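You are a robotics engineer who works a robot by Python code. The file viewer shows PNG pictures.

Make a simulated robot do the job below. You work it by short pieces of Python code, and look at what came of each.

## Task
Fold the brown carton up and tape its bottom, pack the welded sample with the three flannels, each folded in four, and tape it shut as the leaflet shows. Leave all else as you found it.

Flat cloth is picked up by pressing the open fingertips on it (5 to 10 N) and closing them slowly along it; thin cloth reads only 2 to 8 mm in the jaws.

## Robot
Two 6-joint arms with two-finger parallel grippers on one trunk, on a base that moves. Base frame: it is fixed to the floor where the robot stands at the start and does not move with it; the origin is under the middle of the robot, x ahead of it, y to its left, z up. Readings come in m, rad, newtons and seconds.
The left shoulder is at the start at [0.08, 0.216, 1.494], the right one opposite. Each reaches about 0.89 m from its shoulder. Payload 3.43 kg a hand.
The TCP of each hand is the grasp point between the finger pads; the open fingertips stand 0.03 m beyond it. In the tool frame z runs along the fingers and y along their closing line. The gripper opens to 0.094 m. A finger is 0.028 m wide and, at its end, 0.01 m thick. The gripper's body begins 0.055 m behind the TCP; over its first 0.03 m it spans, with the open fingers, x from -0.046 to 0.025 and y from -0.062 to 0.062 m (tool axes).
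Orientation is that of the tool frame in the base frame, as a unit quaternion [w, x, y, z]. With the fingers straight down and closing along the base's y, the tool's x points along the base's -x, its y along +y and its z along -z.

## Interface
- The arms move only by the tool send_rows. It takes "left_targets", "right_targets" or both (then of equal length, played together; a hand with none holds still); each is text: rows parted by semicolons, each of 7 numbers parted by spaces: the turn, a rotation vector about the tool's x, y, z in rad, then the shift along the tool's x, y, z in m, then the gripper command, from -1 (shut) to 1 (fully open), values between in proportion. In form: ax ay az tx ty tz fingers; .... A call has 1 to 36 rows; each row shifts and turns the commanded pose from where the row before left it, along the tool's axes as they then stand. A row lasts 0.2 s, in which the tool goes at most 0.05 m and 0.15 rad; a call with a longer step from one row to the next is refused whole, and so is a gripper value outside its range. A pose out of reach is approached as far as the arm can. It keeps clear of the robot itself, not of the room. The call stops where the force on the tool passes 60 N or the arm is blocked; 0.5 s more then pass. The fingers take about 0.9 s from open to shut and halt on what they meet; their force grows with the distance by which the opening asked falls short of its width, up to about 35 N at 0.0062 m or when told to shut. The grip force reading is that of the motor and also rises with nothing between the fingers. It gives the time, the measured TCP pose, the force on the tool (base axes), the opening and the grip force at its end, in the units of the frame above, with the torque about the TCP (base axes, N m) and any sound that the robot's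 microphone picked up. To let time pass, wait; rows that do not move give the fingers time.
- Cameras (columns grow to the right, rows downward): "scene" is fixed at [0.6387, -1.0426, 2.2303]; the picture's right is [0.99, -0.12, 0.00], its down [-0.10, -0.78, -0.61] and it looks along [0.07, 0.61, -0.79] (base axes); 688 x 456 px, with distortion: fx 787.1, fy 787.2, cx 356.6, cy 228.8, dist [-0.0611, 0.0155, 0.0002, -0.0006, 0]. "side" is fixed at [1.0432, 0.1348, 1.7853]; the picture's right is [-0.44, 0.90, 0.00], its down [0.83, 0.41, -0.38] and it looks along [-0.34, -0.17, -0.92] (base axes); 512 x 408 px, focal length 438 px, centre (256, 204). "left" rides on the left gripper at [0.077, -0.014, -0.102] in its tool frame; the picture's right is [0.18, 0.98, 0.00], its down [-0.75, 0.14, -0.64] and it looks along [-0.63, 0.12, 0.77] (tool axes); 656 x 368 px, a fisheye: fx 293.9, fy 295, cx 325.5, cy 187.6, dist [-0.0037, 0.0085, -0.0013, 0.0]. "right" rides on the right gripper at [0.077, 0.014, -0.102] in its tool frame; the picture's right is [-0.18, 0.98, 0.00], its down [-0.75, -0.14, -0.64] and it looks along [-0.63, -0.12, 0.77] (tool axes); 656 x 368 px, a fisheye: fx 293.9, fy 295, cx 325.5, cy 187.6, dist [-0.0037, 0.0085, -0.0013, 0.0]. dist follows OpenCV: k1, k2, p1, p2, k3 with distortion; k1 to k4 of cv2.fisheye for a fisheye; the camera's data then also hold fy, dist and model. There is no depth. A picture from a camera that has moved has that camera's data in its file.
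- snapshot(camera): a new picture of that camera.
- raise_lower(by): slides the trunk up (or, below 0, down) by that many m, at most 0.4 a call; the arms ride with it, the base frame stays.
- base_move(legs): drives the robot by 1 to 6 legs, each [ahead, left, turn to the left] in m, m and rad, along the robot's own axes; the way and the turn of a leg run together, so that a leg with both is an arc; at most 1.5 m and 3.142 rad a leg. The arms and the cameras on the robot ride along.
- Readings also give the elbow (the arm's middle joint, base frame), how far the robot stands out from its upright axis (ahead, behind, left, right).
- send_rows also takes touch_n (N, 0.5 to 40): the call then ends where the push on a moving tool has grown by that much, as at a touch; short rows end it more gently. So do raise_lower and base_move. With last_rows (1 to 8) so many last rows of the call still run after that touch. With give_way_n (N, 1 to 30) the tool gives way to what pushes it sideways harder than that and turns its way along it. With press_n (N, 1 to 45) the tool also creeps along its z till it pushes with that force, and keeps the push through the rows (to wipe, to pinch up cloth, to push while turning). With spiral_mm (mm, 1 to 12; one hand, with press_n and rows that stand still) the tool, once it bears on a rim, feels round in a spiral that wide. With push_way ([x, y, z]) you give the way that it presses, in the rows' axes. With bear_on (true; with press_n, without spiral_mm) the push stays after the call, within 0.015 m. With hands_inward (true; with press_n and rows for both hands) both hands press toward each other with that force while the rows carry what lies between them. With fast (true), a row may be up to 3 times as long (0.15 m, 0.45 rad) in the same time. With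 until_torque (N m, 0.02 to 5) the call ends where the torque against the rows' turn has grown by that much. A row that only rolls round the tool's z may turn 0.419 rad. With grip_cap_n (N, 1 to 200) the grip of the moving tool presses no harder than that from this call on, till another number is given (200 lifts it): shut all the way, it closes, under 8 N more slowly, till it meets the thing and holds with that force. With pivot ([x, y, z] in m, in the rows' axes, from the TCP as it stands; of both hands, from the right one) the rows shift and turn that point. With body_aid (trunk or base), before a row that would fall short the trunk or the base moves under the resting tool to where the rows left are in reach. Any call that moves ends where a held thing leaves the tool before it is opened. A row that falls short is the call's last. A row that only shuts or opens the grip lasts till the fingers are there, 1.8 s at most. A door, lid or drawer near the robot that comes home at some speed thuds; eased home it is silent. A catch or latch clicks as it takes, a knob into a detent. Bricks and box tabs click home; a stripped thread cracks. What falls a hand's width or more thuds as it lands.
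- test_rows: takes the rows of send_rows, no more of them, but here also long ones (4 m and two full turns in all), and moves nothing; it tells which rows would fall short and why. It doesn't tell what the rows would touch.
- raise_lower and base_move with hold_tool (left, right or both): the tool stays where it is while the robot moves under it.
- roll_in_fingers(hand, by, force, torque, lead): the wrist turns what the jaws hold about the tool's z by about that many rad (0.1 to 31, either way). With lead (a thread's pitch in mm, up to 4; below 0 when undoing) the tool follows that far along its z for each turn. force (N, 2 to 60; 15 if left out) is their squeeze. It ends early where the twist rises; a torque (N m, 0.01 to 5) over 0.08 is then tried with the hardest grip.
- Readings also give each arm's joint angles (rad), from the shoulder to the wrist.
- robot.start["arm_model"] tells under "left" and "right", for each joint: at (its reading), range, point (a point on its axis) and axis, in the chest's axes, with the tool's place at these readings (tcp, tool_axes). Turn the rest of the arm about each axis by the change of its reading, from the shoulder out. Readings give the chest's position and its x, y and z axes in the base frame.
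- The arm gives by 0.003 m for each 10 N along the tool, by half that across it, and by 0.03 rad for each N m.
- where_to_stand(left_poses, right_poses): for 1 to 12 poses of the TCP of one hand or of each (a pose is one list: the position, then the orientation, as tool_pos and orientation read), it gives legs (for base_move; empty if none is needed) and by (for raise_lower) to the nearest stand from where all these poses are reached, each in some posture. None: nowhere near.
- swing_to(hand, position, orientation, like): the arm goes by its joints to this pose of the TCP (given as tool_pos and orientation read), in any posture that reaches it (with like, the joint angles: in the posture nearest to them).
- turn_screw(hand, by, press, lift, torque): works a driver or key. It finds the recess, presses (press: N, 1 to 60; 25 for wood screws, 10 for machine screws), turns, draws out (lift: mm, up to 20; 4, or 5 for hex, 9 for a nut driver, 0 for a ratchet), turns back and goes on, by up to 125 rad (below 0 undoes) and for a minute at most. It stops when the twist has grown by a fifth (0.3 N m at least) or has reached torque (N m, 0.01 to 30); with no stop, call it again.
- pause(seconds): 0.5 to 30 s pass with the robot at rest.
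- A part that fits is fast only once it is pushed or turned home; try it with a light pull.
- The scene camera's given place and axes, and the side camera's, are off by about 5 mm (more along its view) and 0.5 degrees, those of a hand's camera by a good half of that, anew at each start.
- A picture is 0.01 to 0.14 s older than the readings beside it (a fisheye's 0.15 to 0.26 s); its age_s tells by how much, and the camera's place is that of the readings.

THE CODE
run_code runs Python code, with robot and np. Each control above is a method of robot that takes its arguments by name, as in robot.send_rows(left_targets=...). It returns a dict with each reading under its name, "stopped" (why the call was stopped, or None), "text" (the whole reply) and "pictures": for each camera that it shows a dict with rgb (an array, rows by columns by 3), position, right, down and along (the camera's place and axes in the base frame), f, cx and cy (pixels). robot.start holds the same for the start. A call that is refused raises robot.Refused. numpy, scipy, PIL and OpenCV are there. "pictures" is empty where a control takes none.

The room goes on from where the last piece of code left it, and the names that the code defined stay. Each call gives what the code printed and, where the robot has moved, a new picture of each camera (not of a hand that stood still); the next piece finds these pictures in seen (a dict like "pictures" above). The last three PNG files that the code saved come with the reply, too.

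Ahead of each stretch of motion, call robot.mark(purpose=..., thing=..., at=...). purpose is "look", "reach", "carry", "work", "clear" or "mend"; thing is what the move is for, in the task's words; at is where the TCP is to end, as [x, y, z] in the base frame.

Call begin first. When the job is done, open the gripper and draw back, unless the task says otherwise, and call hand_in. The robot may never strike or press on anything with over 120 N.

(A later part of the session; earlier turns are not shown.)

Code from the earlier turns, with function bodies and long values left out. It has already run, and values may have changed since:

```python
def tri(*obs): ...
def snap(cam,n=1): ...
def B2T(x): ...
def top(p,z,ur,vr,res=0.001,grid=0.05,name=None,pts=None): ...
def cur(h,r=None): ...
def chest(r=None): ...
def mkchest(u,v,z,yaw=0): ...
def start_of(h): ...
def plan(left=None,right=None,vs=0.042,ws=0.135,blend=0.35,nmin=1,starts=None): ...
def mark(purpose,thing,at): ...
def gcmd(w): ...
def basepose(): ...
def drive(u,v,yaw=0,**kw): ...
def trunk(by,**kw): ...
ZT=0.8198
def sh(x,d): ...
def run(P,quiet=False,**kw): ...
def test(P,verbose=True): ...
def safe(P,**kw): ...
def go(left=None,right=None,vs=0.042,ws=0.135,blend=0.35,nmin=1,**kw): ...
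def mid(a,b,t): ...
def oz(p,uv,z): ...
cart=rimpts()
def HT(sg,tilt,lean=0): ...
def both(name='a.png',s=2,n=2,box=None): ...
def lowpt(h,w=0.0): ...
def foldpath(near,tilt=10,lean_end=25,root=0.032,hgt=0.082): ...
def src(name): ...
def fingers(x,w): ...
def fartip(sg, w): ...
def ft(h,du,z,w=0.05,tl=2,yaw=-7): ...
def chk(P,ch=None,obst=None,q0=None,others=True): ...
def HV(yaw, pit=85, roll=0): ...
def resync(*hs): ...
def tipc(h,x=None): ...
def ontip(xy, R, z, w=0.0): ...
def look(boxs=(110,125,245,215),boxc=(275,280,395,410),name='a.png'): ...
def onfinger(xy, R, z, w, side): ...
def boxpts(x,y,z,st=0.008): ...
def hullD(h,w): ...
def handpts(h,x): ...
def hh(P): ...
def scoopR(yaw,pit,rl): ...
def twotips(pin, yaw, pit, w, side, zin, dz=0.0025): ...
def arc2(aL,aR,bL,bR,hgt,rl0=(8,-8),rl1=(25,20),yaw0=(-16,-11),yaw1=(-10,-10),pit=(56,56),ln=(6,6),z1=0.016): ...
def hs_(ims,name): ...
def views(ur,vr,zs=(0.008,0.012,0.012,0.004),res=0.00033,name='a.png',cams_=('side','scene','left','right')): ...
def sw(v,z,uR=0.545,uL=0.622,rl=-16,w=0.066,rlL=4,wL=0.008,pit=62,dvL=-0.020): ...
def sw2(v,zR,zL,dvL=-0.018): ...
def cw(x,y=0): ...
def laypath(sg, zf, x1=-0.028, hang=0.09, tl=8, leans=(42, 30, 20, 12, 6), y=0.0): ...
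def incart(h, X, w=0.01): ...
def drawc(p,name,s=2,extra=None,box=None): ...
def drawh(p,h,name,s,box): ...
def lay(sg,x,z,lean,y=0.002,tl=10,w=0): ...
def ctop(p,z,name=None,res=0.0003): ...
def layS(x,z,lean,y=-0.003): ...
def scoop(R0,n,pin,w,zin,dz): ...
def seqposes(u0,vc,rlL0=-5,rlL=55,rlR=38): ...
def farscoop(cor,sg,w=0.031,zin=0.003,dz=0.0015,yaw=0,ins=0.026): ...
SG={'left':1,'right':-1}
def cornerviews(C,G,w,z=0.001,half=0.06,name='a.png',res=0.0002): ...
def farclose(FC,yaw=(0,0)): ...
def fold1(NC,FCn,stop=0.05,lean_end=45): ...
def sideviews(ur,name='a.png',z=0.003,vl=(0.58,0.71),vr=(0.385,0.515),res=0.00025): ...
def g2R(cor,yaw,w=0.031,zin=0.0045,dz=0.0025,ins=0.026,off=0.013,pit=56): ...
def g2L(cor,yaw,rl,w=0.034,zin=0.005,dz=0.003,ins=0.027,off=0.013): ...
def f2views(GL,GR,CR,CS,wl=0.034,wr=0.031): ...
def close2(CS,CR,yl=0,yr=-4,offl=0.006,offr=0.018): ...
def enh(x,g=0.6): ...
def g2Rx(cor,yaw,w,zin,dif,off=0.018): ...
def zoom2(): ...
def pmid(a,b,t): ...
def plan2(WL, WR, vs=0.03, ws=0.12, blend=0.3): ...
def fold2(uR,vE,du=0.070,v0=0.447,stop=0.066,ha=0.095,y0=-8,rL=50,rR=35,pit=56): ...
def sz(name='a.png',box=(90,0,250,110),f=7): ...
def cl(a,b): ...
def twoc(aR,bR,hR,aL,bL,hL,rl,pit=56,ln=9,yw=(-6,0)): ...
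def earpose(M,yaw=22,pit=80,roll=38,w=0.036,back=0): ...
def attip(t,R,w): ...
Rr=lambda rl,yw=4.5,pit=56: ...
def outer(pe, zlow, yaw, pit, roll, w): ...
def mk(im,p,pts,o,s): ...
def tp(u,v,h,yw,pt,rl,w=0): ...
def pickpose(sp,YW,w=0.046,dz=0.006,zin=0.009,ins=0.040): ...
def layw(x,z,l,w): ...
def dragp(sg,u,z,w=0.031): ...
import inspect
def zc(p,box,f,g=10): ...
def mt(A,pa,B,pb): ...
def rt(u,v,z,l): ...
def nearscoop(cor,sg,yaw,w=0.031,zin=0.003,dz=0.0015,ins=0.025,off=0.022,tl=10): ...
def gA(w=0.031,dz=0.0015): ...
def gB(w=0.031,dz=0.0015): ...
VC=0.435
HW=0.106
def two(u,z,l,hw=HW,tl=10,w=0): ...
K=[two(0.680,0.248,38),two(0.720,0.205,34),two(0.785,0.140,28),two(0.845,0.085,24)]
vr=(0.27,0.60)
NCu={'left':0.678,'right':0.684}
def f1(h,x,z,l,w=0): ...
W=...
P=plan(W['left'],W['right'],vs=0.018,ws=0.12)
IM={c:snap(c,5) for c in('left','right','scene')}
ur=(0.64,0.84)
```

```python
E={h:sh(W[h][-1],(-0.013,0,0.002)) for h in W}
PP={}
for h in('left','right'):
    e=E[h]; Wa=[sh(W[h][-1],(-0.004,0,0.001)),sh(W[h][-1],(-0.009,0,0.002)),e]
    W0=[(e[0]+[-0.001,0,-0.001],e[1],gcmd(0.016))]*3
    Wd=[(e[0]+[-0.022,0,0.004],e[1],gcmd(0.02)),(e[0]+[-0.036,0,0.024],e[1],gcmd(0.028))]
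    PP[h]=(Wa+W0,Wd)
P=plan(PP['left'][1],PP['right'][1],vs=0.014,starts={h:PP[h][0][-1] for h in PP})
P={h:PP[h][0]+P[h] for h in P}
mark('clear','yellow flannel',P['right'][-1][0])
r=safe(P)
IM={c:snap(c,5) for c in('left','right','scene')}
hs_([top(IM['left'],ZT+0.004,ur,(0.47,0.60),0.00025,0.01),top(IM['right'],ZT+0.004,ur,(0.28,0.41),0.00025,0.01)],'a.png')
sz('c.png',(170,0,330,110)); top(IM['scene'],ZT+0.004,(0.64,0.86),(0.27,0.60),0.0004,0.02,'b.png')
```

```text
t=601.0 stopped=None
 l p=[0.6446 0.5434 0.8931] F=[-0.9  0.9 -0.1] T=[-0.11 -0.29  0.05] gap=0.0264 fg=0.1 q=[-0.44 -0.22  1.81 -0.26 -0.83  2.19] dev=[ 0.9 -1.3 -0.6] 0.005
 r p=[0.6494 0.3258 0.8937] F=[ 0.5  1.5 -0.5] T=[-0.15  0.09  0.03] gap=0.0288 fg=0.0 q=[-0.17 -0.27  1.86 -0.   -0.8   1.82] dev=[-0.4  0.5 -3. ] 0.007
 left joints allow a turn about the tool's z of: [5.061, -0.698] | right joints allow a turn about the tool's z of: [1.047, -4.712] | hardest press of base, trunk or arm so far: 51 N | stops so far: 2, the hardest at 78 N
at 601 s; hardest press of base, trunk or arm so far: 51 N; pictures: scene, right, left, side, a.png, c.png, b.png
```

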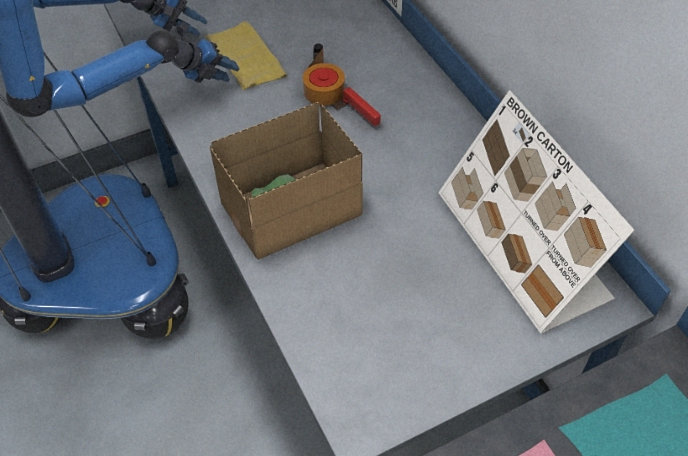

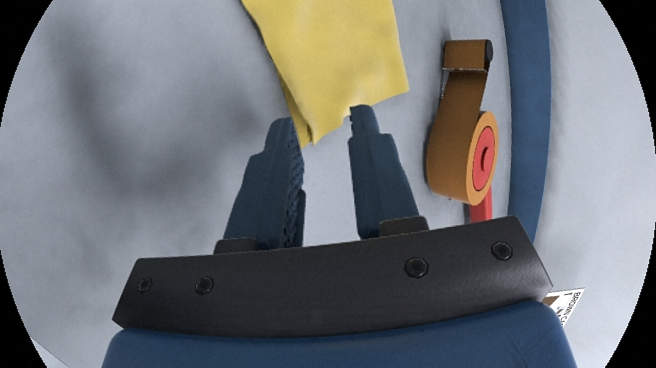

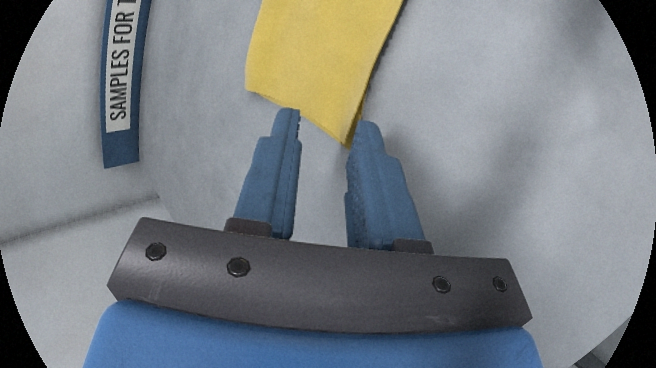

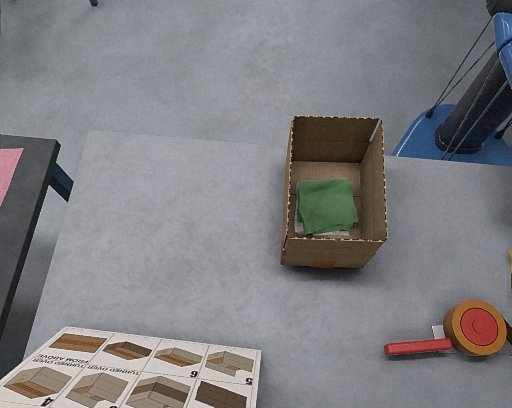

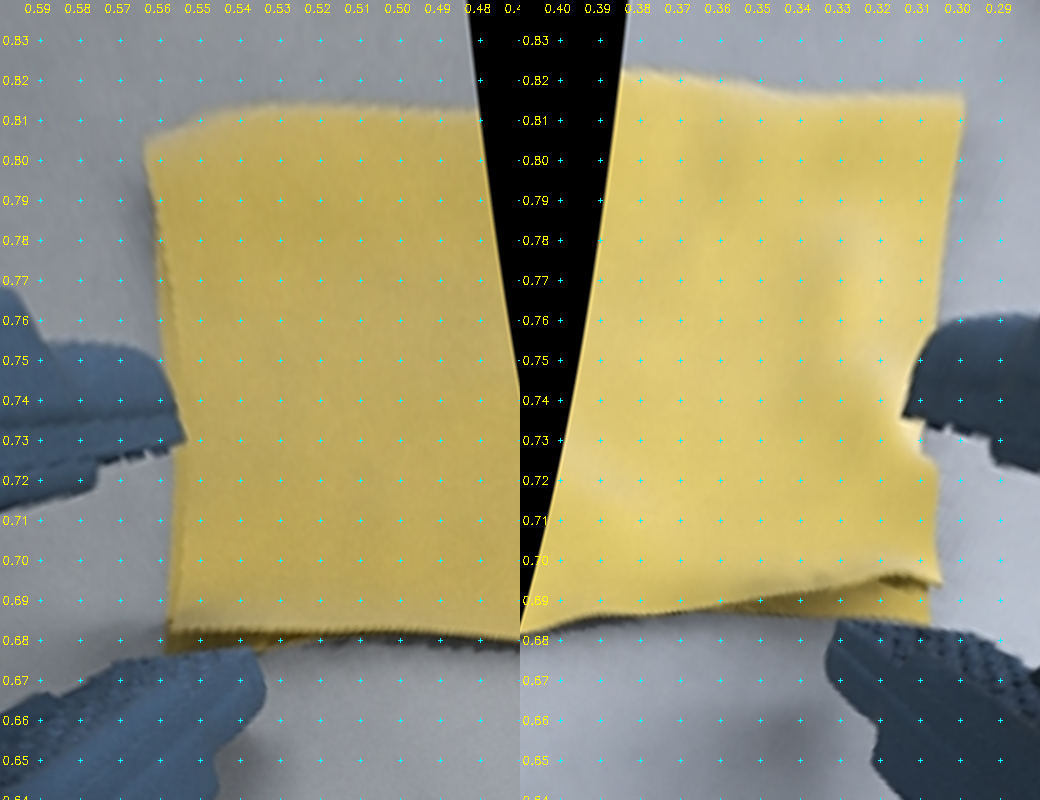

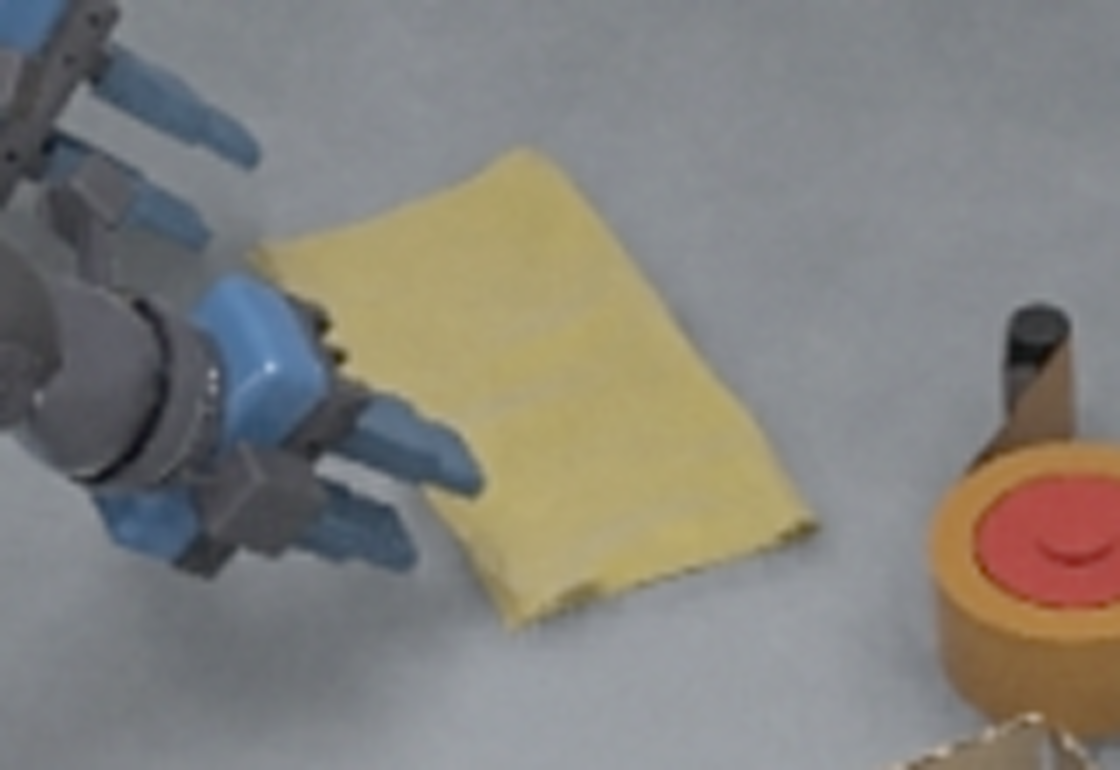

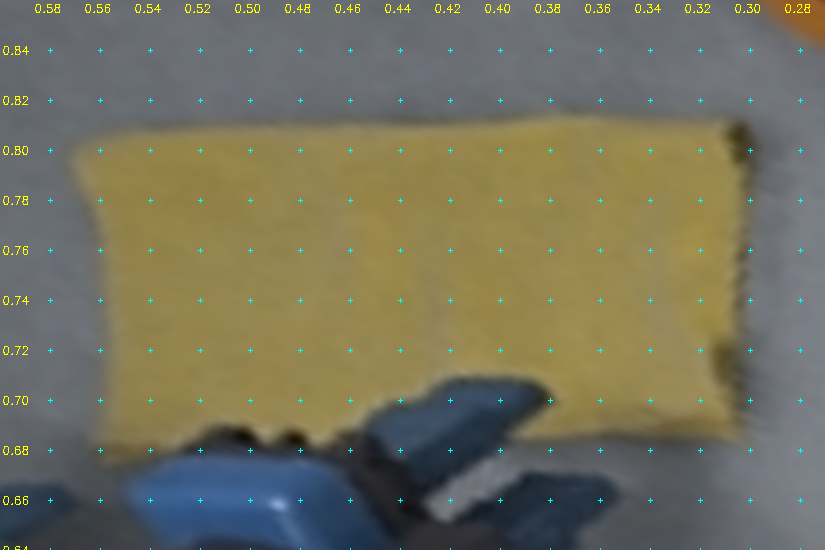

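```python
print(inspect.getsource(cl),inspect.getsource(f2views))
CS=np.array([0.810,0.3025]); CR=np.array([0.687,0.3055]); NL=np.array([0.678,0.559]); YC=1.8
GL=g2L(CS,0,3,off=0.006); GR=g2Rx(CR,-3,0.033,0.0046,0.0021,off=0.021)
print(hh({'left':[GL,g2L(CS,0,3,0.013,dz=0.002,off=0.006)],'right':[GR,g2Rx(CR,-3,0.013,0.0046,0.0018,off=0.021)]}))
NB=(0.238,0.452)
aR=0.037; aL=0.108
K1=[twoc(aR,0.236,0.014,aL,0.257,0.013,(6,3),ln=8,yw=(0,-3)),
    twoc(aR,0.188,0.060,aL,0.208,0.055,(20,10),yw=(-2,-2)),
    twoc(aR-0.002,0.130,0.107,aL,0.146,0.097,(40,20),yw=(-5,-2))]
K2=[twoc(aR-0.003,0.092,0.076,aL,0.108,0.068,(50,26),yw=(-5,-1)),
    twoc(aR-0.004,0.052,0.034,aL,0.070,0.029,(55,30),yw=(-5,0)),twoc(aR-0.003,0.016,0.019,aL-0.002,0.038,0.019,(58,32),yw=(-4,0))]
for z in(1.357,1.39,1.42):
    print('chest',z); ch=mkchest(NB[0],NB[1],z,0)
    chk({'left':[GL],'right':[GR]},ch,cart)
    chk({'left':[k[0] for k in K1+K2],'right':[k[1] for k in K1+K2]},ch,cart)
```

```text
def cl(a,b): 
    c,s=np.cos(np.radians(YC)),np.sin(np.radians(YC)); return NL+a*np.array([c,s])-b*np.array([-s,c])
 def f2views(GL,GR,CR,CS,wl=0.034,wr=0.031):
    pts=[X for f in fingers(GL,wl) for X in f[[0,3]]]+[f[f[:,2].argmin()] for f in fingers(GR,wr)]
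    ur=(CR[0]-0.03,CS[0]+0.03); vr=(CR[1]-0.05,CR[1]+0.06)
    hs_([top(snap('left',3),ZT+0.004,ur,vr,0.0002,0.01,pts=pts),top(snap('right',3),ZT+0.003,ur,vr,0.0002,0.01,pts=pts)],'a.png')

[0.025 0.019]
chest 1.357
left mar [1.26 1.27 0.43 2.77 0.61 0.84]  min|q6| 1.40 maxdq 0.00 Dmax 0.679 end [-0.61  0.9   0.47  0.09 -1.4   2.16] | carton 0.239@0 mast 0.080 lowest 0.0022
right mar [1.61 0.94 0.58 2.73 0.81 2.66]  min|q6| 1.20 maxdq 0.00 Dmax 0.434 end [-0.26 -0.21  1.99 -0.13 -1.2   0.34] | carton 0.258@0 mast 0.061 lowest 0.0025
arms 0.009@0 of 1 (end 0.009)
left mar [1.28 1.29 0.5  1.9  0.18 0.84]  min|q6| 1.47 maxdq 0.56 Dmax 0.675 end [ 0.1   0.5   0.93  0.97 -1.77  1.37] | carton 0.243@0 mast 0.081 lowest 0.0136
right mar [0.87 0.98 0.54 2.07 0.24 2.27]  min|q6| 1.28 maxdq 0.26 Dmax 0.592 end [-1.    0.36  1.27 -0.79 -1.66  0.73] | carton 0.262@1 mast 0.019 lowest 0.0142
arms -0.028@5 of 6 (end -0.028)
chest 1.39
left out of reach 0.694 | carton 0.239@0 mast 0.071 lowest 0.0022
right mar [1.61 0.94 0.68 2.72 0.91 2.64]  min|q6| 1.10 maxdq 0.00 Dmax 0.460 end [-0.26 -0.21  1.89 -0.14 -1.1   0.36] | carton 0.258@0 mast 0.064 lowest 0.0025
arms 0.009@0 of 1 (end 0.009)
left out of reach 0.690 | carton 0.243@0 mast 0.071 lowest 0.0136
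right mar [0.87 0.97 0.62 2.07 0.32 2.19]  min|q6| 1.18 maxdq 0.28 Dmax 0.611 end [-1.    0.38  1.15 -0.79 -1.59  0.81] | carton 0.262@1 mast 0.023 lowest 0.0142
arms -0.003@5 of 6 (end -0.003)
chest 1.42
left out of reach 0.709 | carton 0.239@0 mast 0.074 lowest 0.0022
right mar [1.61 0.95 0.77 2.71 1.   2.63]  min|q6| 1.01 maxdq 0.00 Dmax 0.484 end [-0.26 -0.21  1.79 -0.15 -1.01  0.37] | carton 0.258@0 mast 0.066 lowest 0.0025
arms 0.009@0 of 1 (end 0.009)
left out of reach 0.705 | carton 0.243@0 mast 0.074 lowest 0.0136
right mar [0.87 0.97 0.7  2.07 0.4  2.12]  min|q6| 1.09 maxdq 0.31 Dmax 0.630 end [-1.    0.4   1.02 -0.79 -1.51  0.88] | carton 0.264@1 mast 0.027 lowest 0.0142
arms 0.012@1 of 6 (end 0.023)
at 601 s; hardest press of base, trunk or arm so far: 51 N; pictures: none, as the robot has not moved
```

```python
NB=(0.238,0.458); DZ=0.093
dd=np.array([NB[0]-basepose()[0][0],NB[1]-basepose()[0][1],0])
def f2plan(cL,cR):
    HL=sh(GL,(0,0,0.022+DZ)); HR=sh(GR,(0,0,0.018+DZ))
    WL_=[(np.array([0.745,0.525,0.97]),mid(cL[1],HL[1],0.5),gcmd(0.032)),sh(HL,(0,0.06,0.015)),HL]
    WR_=[(np.array([0.670,0.335,0.95]),mid(cR[1],HR[1],0.55),gcmd(0.032)),sh(HR,(-0.012,0,0.0)),HR]
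    return plan(WL_,WR_,vs=0.035,ws=0.135,starts={'left':cL,'right':cR})
P=f2plan(sh(start_of('left'),dd),sh(start_of('right'),dd)); chk(P,mkchest(NB[0],NB[1],1.428,0),cart); print(hh(P))
```

```text
left mar [1.25 0.94 0.67 2.63 0.21 0.82]  min|q6| 0.89 maxdq 0.18 Dmax 0.664 end [-0.61  0.85  0.71  0.09 -1.59  2.19] | carton 0.243@14 mast 0.067 lowest 0.0427
right mar [1.58 0.84 0.43 2.74 0.68 1.23]  min|q6| 0.81 maxdq 0.13 Dmax 0.461 end [-0.24 -0.19  2.1  -0.12 -1.33  0.3 ] | carton 0.257@0 mast 0.065 lowest 0.0428
arms 0.009@14 of 15 (end 0.009)
[0.05  0.046 0.053 0.08  0.088 0.088 0.079 0.064 0.056 0.043 0.035 0.041 0.038 0.036 0.025]
at 601 s; hardest press of base, trunk or arm so far: 51 N; pictures: none, as the robot has not moved
```

```python
mark('reach','yellow flannel',GR[0])
r=drive(NB[0],NB[1],0.0)
P=f2plan(start_of('left'),start_of('right'))
r=safe(P,quiet=True)
if not r['bad']:
    r=trunk(-DZ)
    f2views(GL,GR,CR,CS,wr=0.033); both('b.png',2,2)
```

```text
t=602.7 stopped=None
 l p=[0.7091 0.5306 0.8929] F=[-0.   0.8 -0.2] T=[-0.07  0.04  0.06] gap=0.0264 fg=0.0 q=[-0.44 -0.22  1.82 -0.26 -0.84  2.18]
 r p=[0.7144 0.3123 0.8933] F=[-1.5  1.   0.4] T=[ 0.03 -0.07 -0.17] gap=0.0288 fg=0.1 q=[-0.17 -0.27  1.86  0.   -0.8   1.82]
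 hardest press of base, trunk or arm so far: 51 N | stops so far: 2, the hardest at 78 N
base (array([0.2315, 0.4585]), np.float64(-0.0024880703729179277)) [0.2367 0.458  1.4276]
t=607.9 stopped=None
 l p=[0.8003 0.3108 0.8776] F=[-0.8  0.3  0.2] T=[ 0.11 -0.23  0.13] gap=0.0323 fg=0.0 q=[-0.61  0.85  0.7   0.09 -1.59  2.19]
 r p=[0.7014 0.313  0.8758] F=[-2.8  1.9  0.5] T=[ 0.02 -0.07 -0.05] gap=0.0318 fg=0.1 q=[-0.24 -0.19  2.11 -0.12 -1.34  0.31]
 hardest press of base, trunk or arm so far: 51 N | stops so far: 2, the hardest at 78 N
chest [0.2336 0.4587 1.3344]
at 608 s; hardest press of base, trunk or arm so far: 51 N; pictures: scene, right, left, side, a.png, b.png
```

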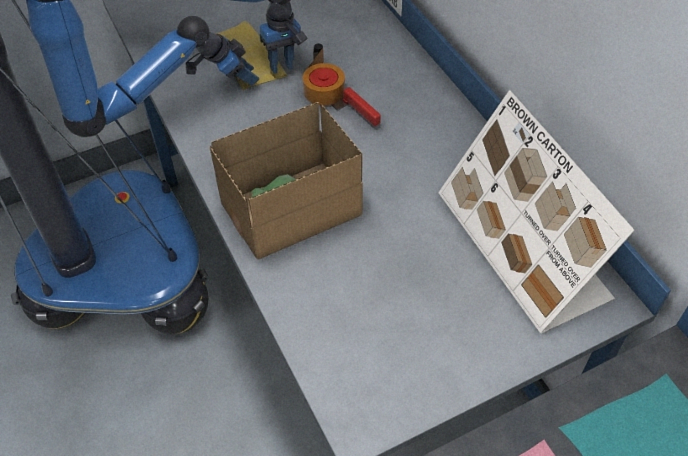

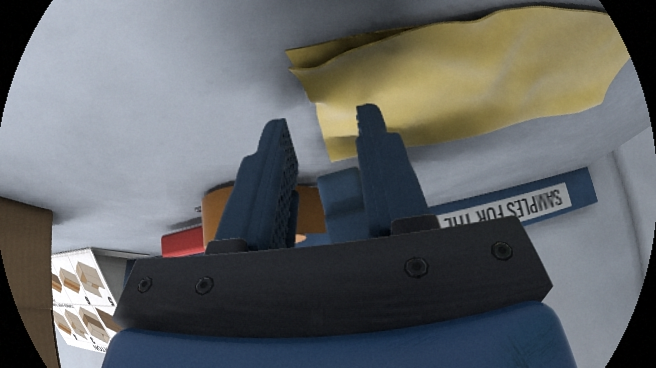

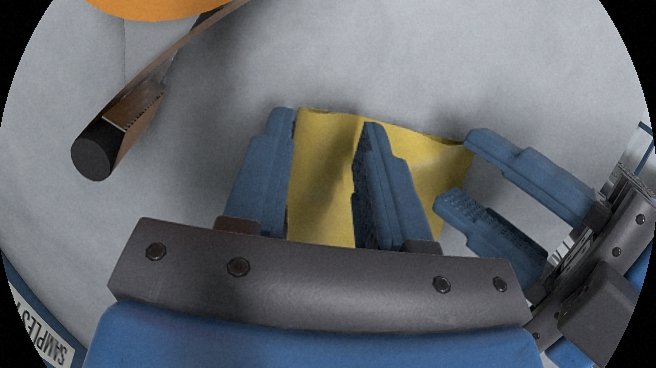

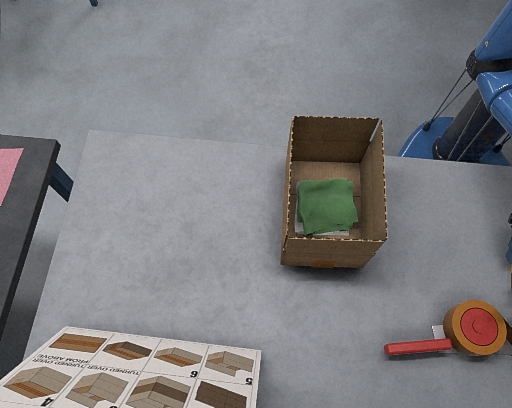

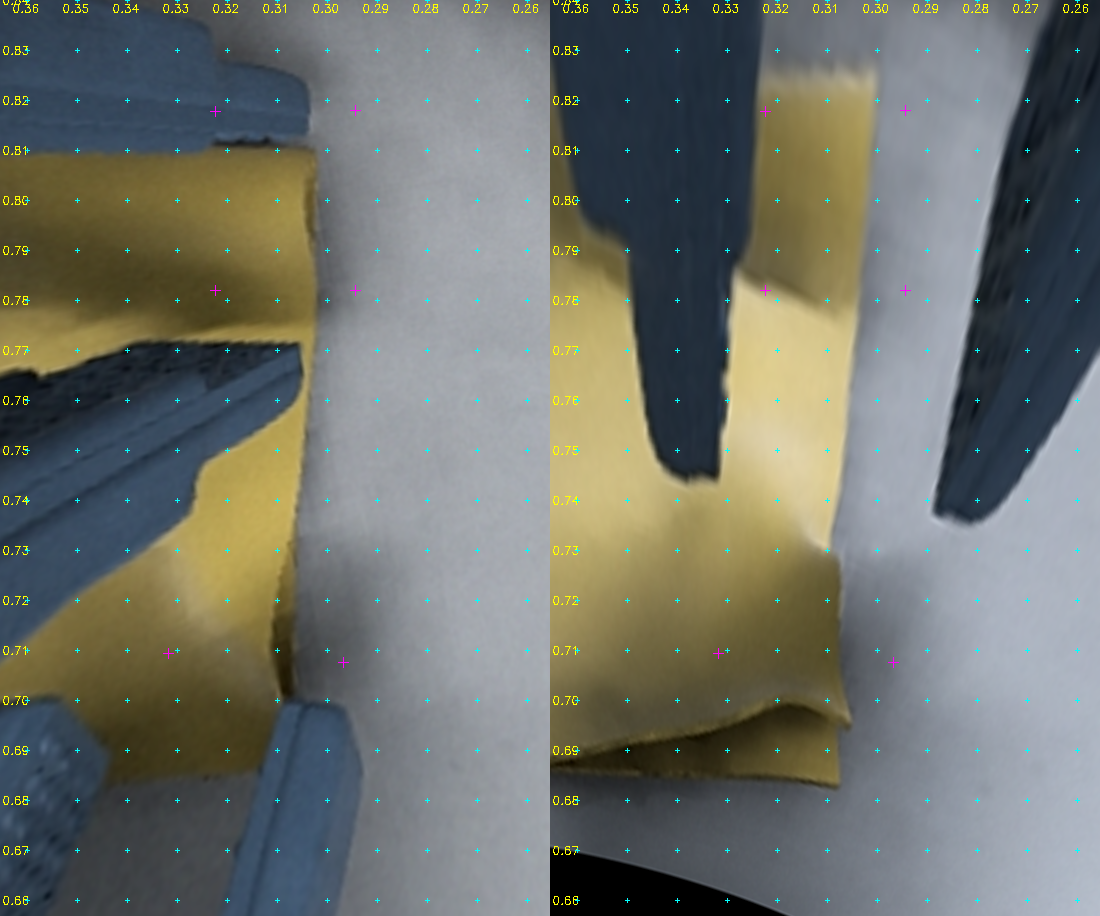

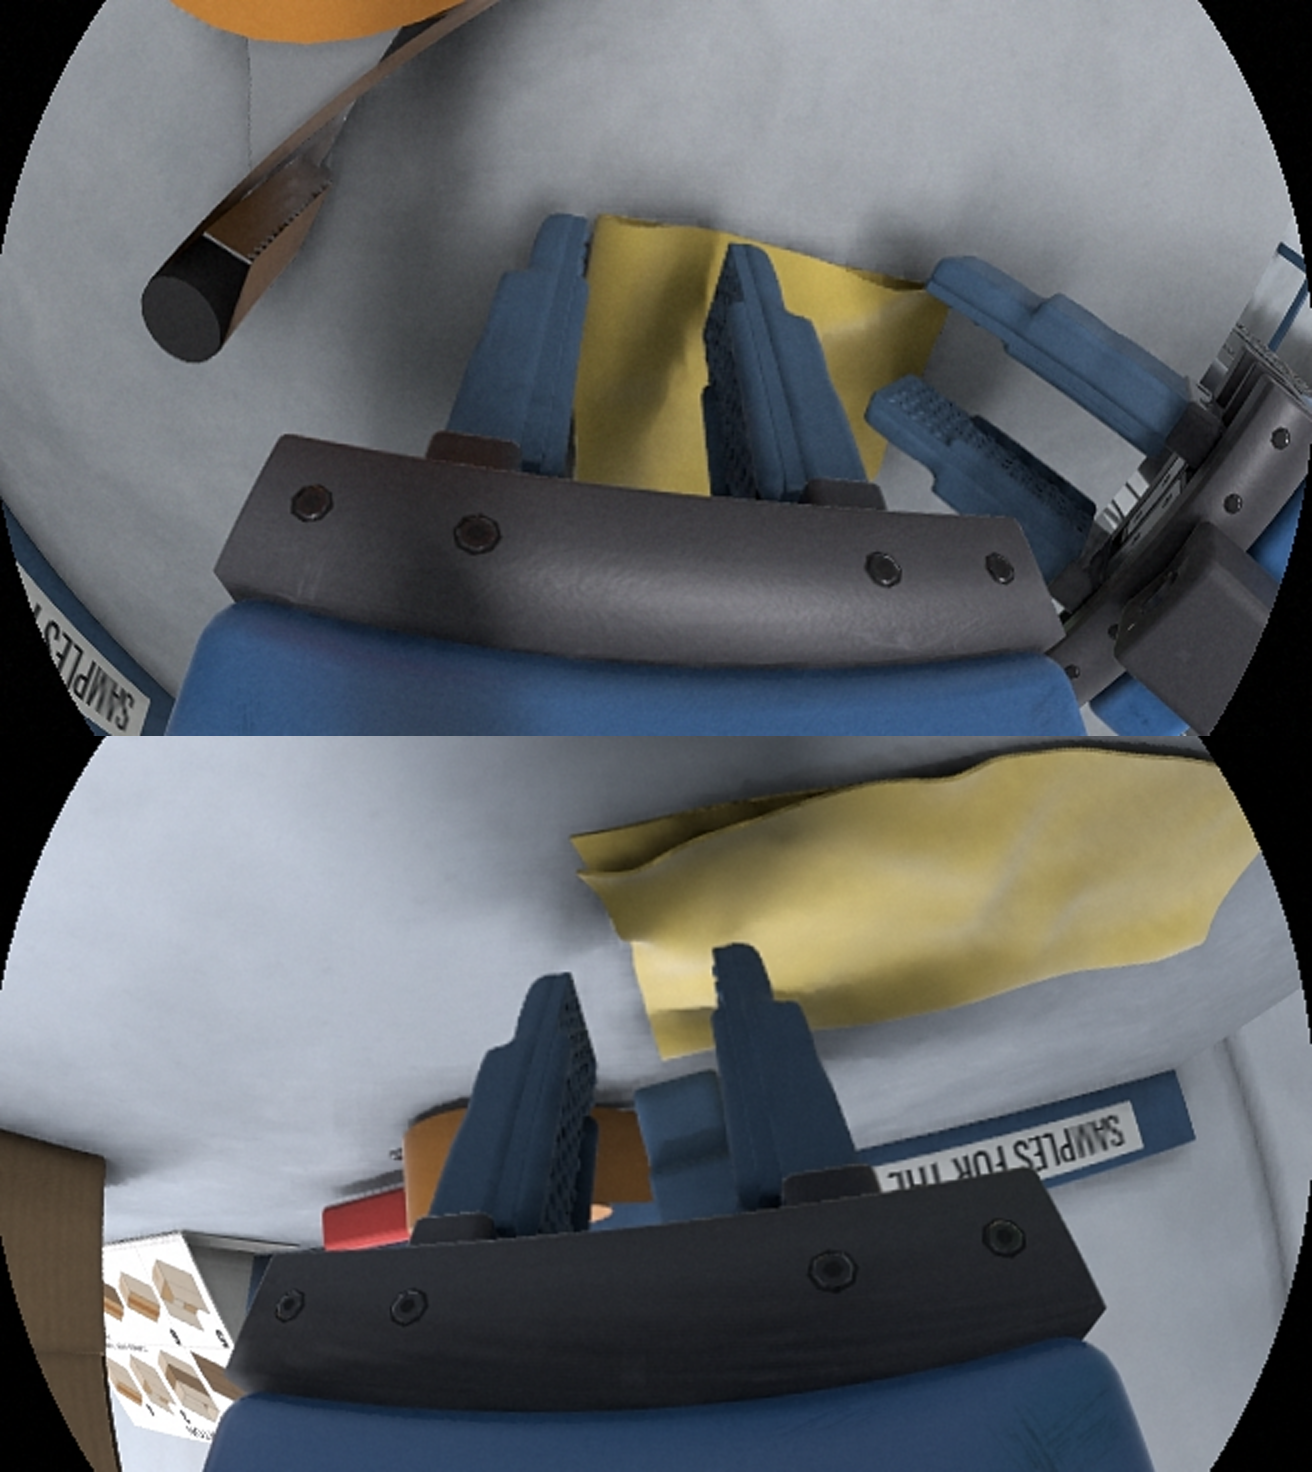

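```python
CS=np.array([0.8105,0.3030]); CR=np.array([0.689,0.3068])
wl=[0.034]*2+[0.029,0.024,0.020,0.0165,0.013]; wr=[0.033]*2+[0.0285,0.024,0.020,0.0165,0.013]
A=[g2L(CS,0,3,w,dz=0.002+0.001*(w-0.013)/0.021,off=0.006) for w in wl]
B=[g2Rx(CR,-3,w,0.0044,d,off=0.020) for w,d in zip(wr,(0.0022,0.0022,0.0022,0.0022,0.0021,0.002,0.0018))]
PC={'left':A+[A[-1][:2]+(-1,)]*2,'right':B+[B[-1][:2]+(-1,)]*2}; print(hh(PC))
r=go([A[0]],[B[0]],vs=0.012,quiet=True)
if not r['bad']: r=run(PC,press_n=8)
for h in('left','right'): print([ (f[f[:,2].argmin()]-[0,0,ZT]).round(4) for f in fingers(cur(h),r[h+'_finger_gap'])])
both('b.png',3,3,box=(200,20,480,200))
```

```text
[0.025 0.025 0.023 0.021 0.02  0.019 0.018 0.018 0.018]
t=615.8 stopped=None
 l p=[0.7927 0.3095 0.8521] F=[-1.4  1.2  8.1] T=[ 0.21 -0.15  0.03] gap=0.0051 fg=7.6 q=[-0.61  0.91  0.51  0.11 -1.48  2.17]
 r p=[0.708  0.3228 0.8541] F=[-0.6 -0.5  9.5] T=[-0.18 -0.16 -0.14] gap=0.0035 fg=4.3 q=[-0.23 -0.18  2.03 -0.07 -1.24  0.32]
 left joints allow a turn about the tool's z of: [5.061, -0.698] | right joints allow a turn about the tool's z of: [2.618, -3.316] | hardest press of base, trunk or arm so far: 51 N | stops so far: 2, the hardest at 78 N
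[array([0.7856, 0.3219, 0.0022]), array([0.7977, 0.3219, 0.0013])]
[array([0.7138, 0.3289, 0.0022]), array([0.713 , 0.3184, 0.0014])]
at 616 s; hardest press of base, trunk or arm so far: 51 N; pictures: scene, right, left, side, b.png
```

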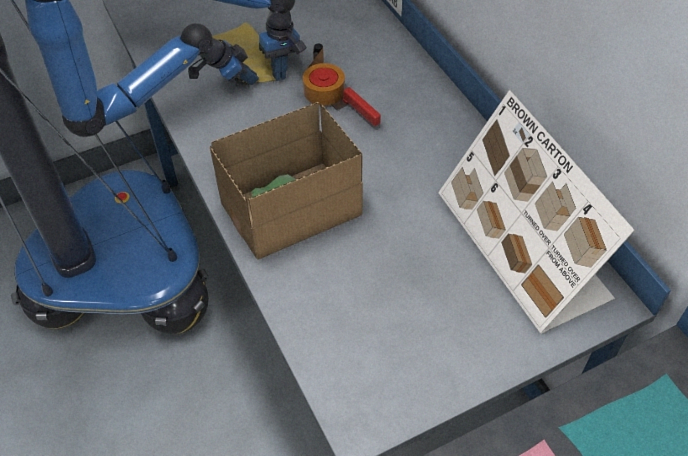

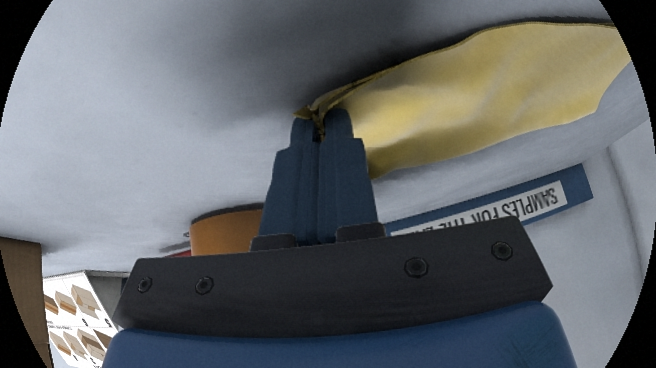

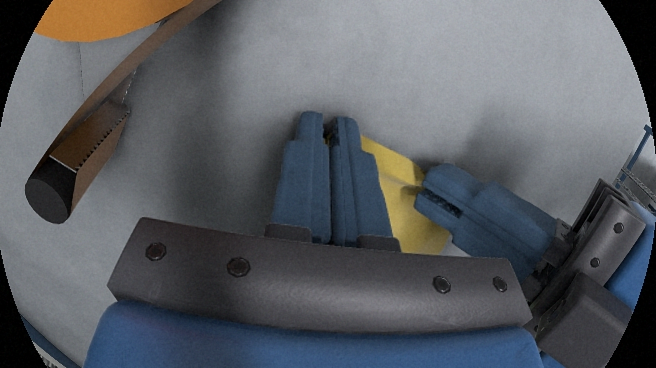

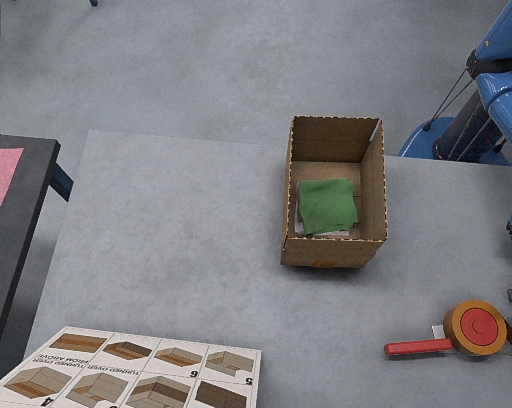

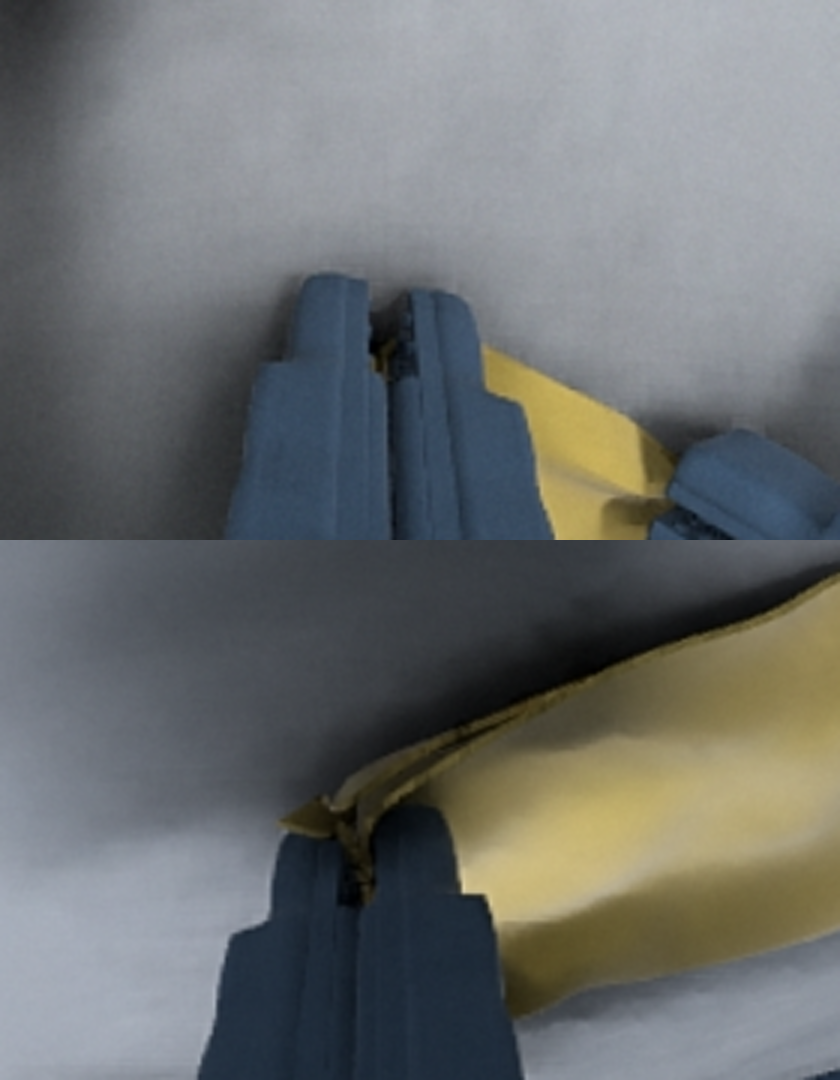

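```python
print(tipc('left'),tipc('right'),cl(aL,0.257),cl(aR,0.236))
aR=0.035; aL=0.106
K1=[twoc(aR,0.234,0.014,aL,0.253,0.013,(6,3),ln=8,yw=(0,-3)),
    twoc(aR,0.186,0.060,aL,0.205,0.055,(20,10),yw=(-2,-2)),
    twoc(aR-0.002,0.130,0.107,aL,0.146,0.097,(38,19),yw=(-5,-2))]
resync()
P=plan([k[0] for k in K1],[k[1] for k in K1],vs=0.022,ws=0.12); print(hh(P)); chk(P,chest(),cart)
mark('work','yellow flannel',K2[-1][1][0])
if hh(P).min()>0.012: r=safe(P)
both('b.png',2,2); sz('c.png',(170,0,330,110))
```

```text
[0.7892 0.3079 0.8223] [0.7251 0.3247 0.8295] [0.794  0.3055] [0.7224 0.3243]
[0.018 0.021 0.023 0.024 0.025 0.026 0.028 0.029 0.031 0.031]
left mar [1.27 1.27 0.52 2.15 0.14 0.83]  min|q6| 1.51 maxdq 0.17 Dmax 0.674 end [-0.22  0.55  1.33  0.71 -1.87  1.91] | carton 0.242@0 mast 0.080 lowest 0.0077
right mar [1.12 0.98 0.49 2.23 0.2  2.6 ]  min|q6| 1.26 maxdq 0.09 Dmax 0.427 end [-0.74  0.13  2.02 -0.64 -1.81  0.38] | carton 0.266@0 mast 0.043 lowest 0.0047
arms 0.004@0 of 10 (end 0.020)
t=618.4 stopped=None
 l p=[0.7946 0.4351 0.9447] F=[-2.6  0.8  0.3] T=[-0.16  0.08  0.32] gap=0.0027 fg=35.1 q=[-0.22  0.55  1.33  0.71 -1.86  1.91] dev=[ 0.4  0.8 -4.9] 0.008
 r p=[0.6995 0.4379 0.9565] F=[ 1.4 -0.7 -0.9] T=[ 0.19 -0.04  0.07] gap=0.0032 fg=3.5 q=[-0.74  0.13  2.01 -0.63 -1.81  0.39] dev=[ 1.1 -0.3 -4.1] 0.010
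 left joints allow a turn about the tool's z of: [4.887, -1.047] | right joints allow a turn about the tool's z of: [1.222, -3.316] | hardest press of base, trunk or arm so far: 51 N | stops so far: 2, the hardest at 78 N
at 618 s; hardest press of base, trunk or arm so far: 51 N; pictures: scene, right, left, side, b.png, c.png
```

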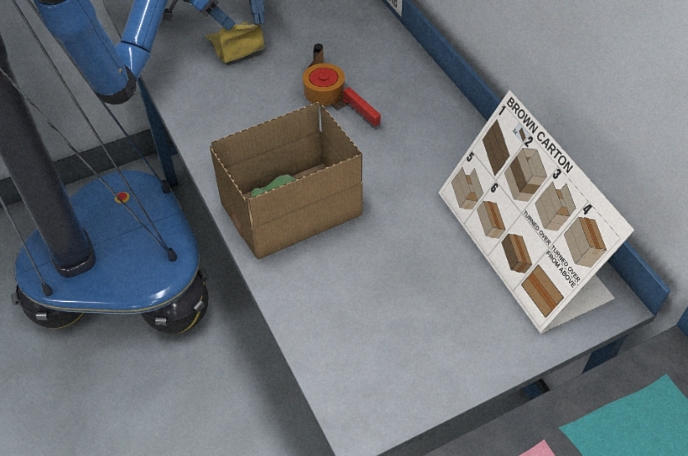

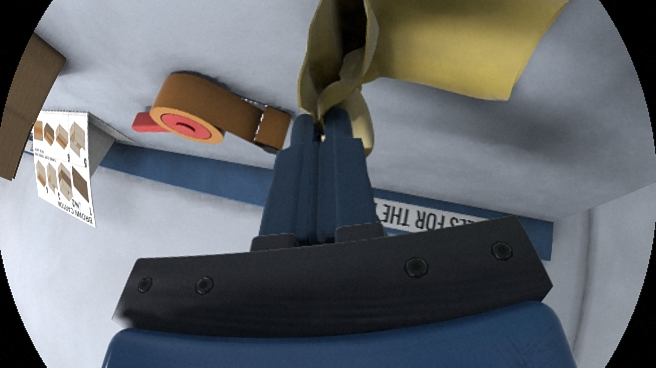

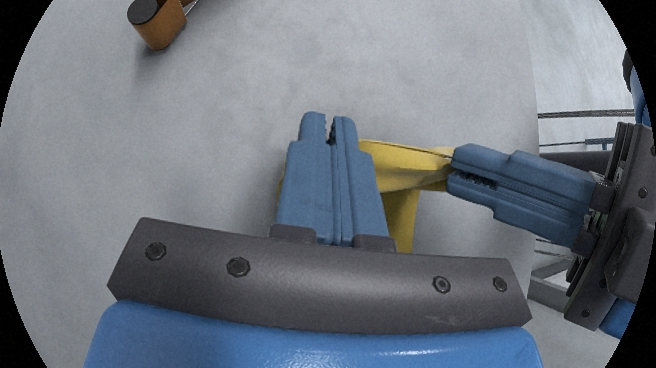

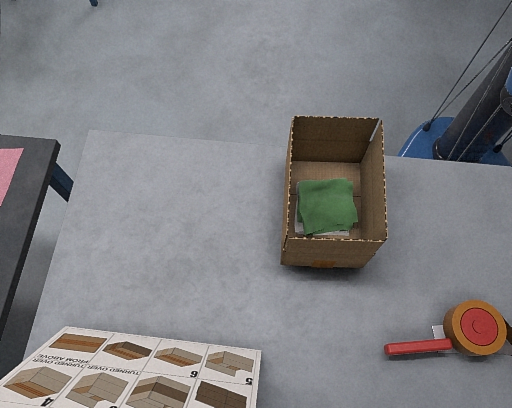

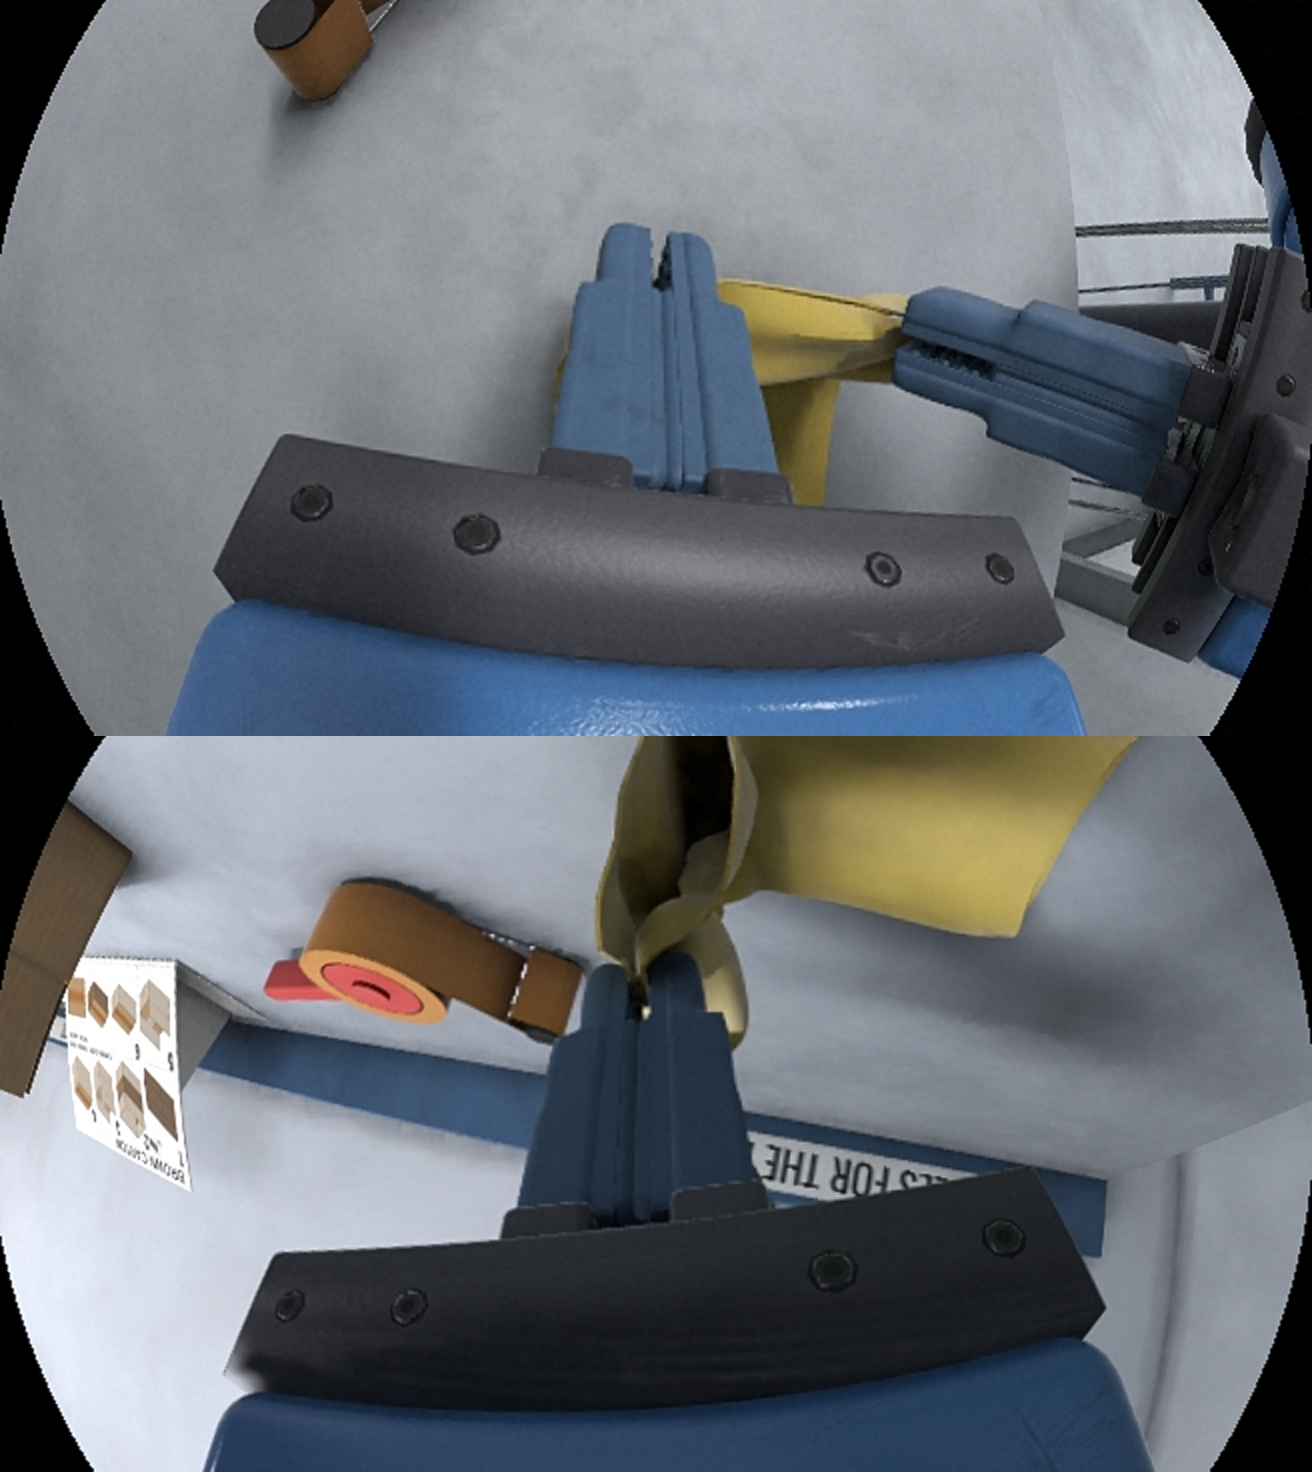

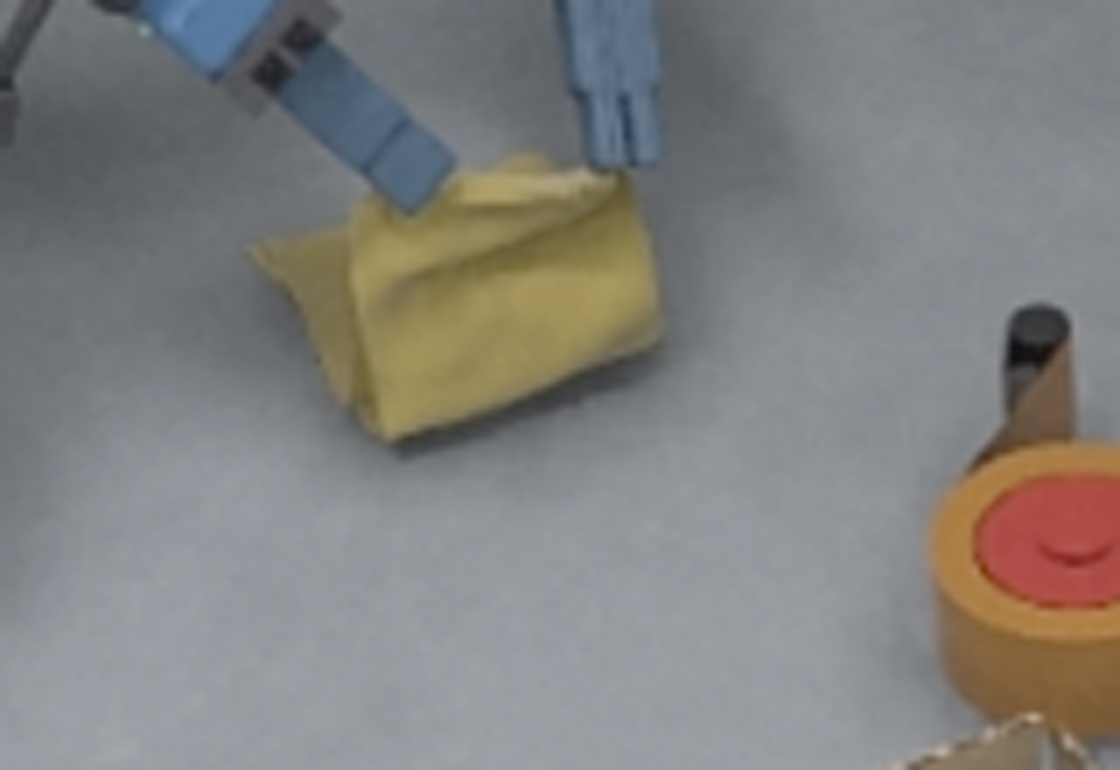

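```python
r=trunk(0.09,hold_tool='both')
IM={c:snap(c,5) for c in('left','right','scene')}
ur=(0.645,0.845); vr=(0.38,0.61)
hs_([top(IM['scene'],ZT+0.004,ur,vr,0.00035,0.01),top(IM['right'],ZT+0.004,ur,vr,0.00035,0.01)],'a.png')
print(tipc('left'),tipc('right'))
K2=[twoc(aR-0.002,0.114,0.103,aL,0.132,0.093,(43,22),yw=(-5,-2)),twoc(aR-0.003,0.088,0.076,aL,0.104,0.068,(50,26),yw=(-5,-1)),
    twoc(aR-0.004,0.050,0.036,aL,0.068,0.030,(55,29),yw=(-5,0)),twoc(aR-0.004,0.030,0.022,aL-0.001,0.050,0.021,(57,30),yw=(-4,0))]
P2=plan([k[0] for k in K2],[k[1] for k in K2],vs=0.018,ws=0.12); chk(P2,chest(),cart); print(hh(P2)); print(test(P2))
```

```text
t=620.4 stopped=None
 l p=[0.7946 0.4349 0.9442] F=[-3.   0.7  0.6] T=[-0.03 -0.09  0.33] gap=0.0027 fg=35.2 q=[-0.22  0.53  1.07  0.68 -1.65  1.73]
 r p=[0.6997 0.4373 0.9554] F=[1.1 0.1 0.3] T=[0.12 0.03 0.11] gap=0.0032 fg=3.9 q=[-0.74  0.05  1.8  -0.61 -1.58  0.55]
 hardest press of base, trunk or arm so far: 51 N | stops so far: 2, the hardest at 78 N
chest [0.2339 0.4587 1.4247]
[0.7888 0.417  0.9209] [0.7161 0.4292 0.9317]
left mar [1.67 1.48 0.33 1.92 0.35 1.3 ]  min|q6| 1.51 maxdq 0.14 Dmax 0.682 end [ 0.06  0.69  0.37  0.94 -1.51  1.09] | carton 0.431@0 mast 0.087 lowest 0.0213
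right mar [0.9  1.21 0.78 2.09 0.4  2.15]  min|q6| 1.50 maxdq 0.09 Dmax 0.613 end [-0.97  0.32  1.14 -0.77 -1.5   0.85] | carton 0.287@0 mast 0.028 lowest 0.0240
arms 0.017@4 of 10 (end 0.026)
[0.03  0.032 0.033 0.034 0.035 0.036 0.036 0.036 0.035 0.034]
TEST: every row is in reach
True
at 621 s; hardest press of base, trunk or arm so far: 51 N; pictures: scene, side, a.png
```

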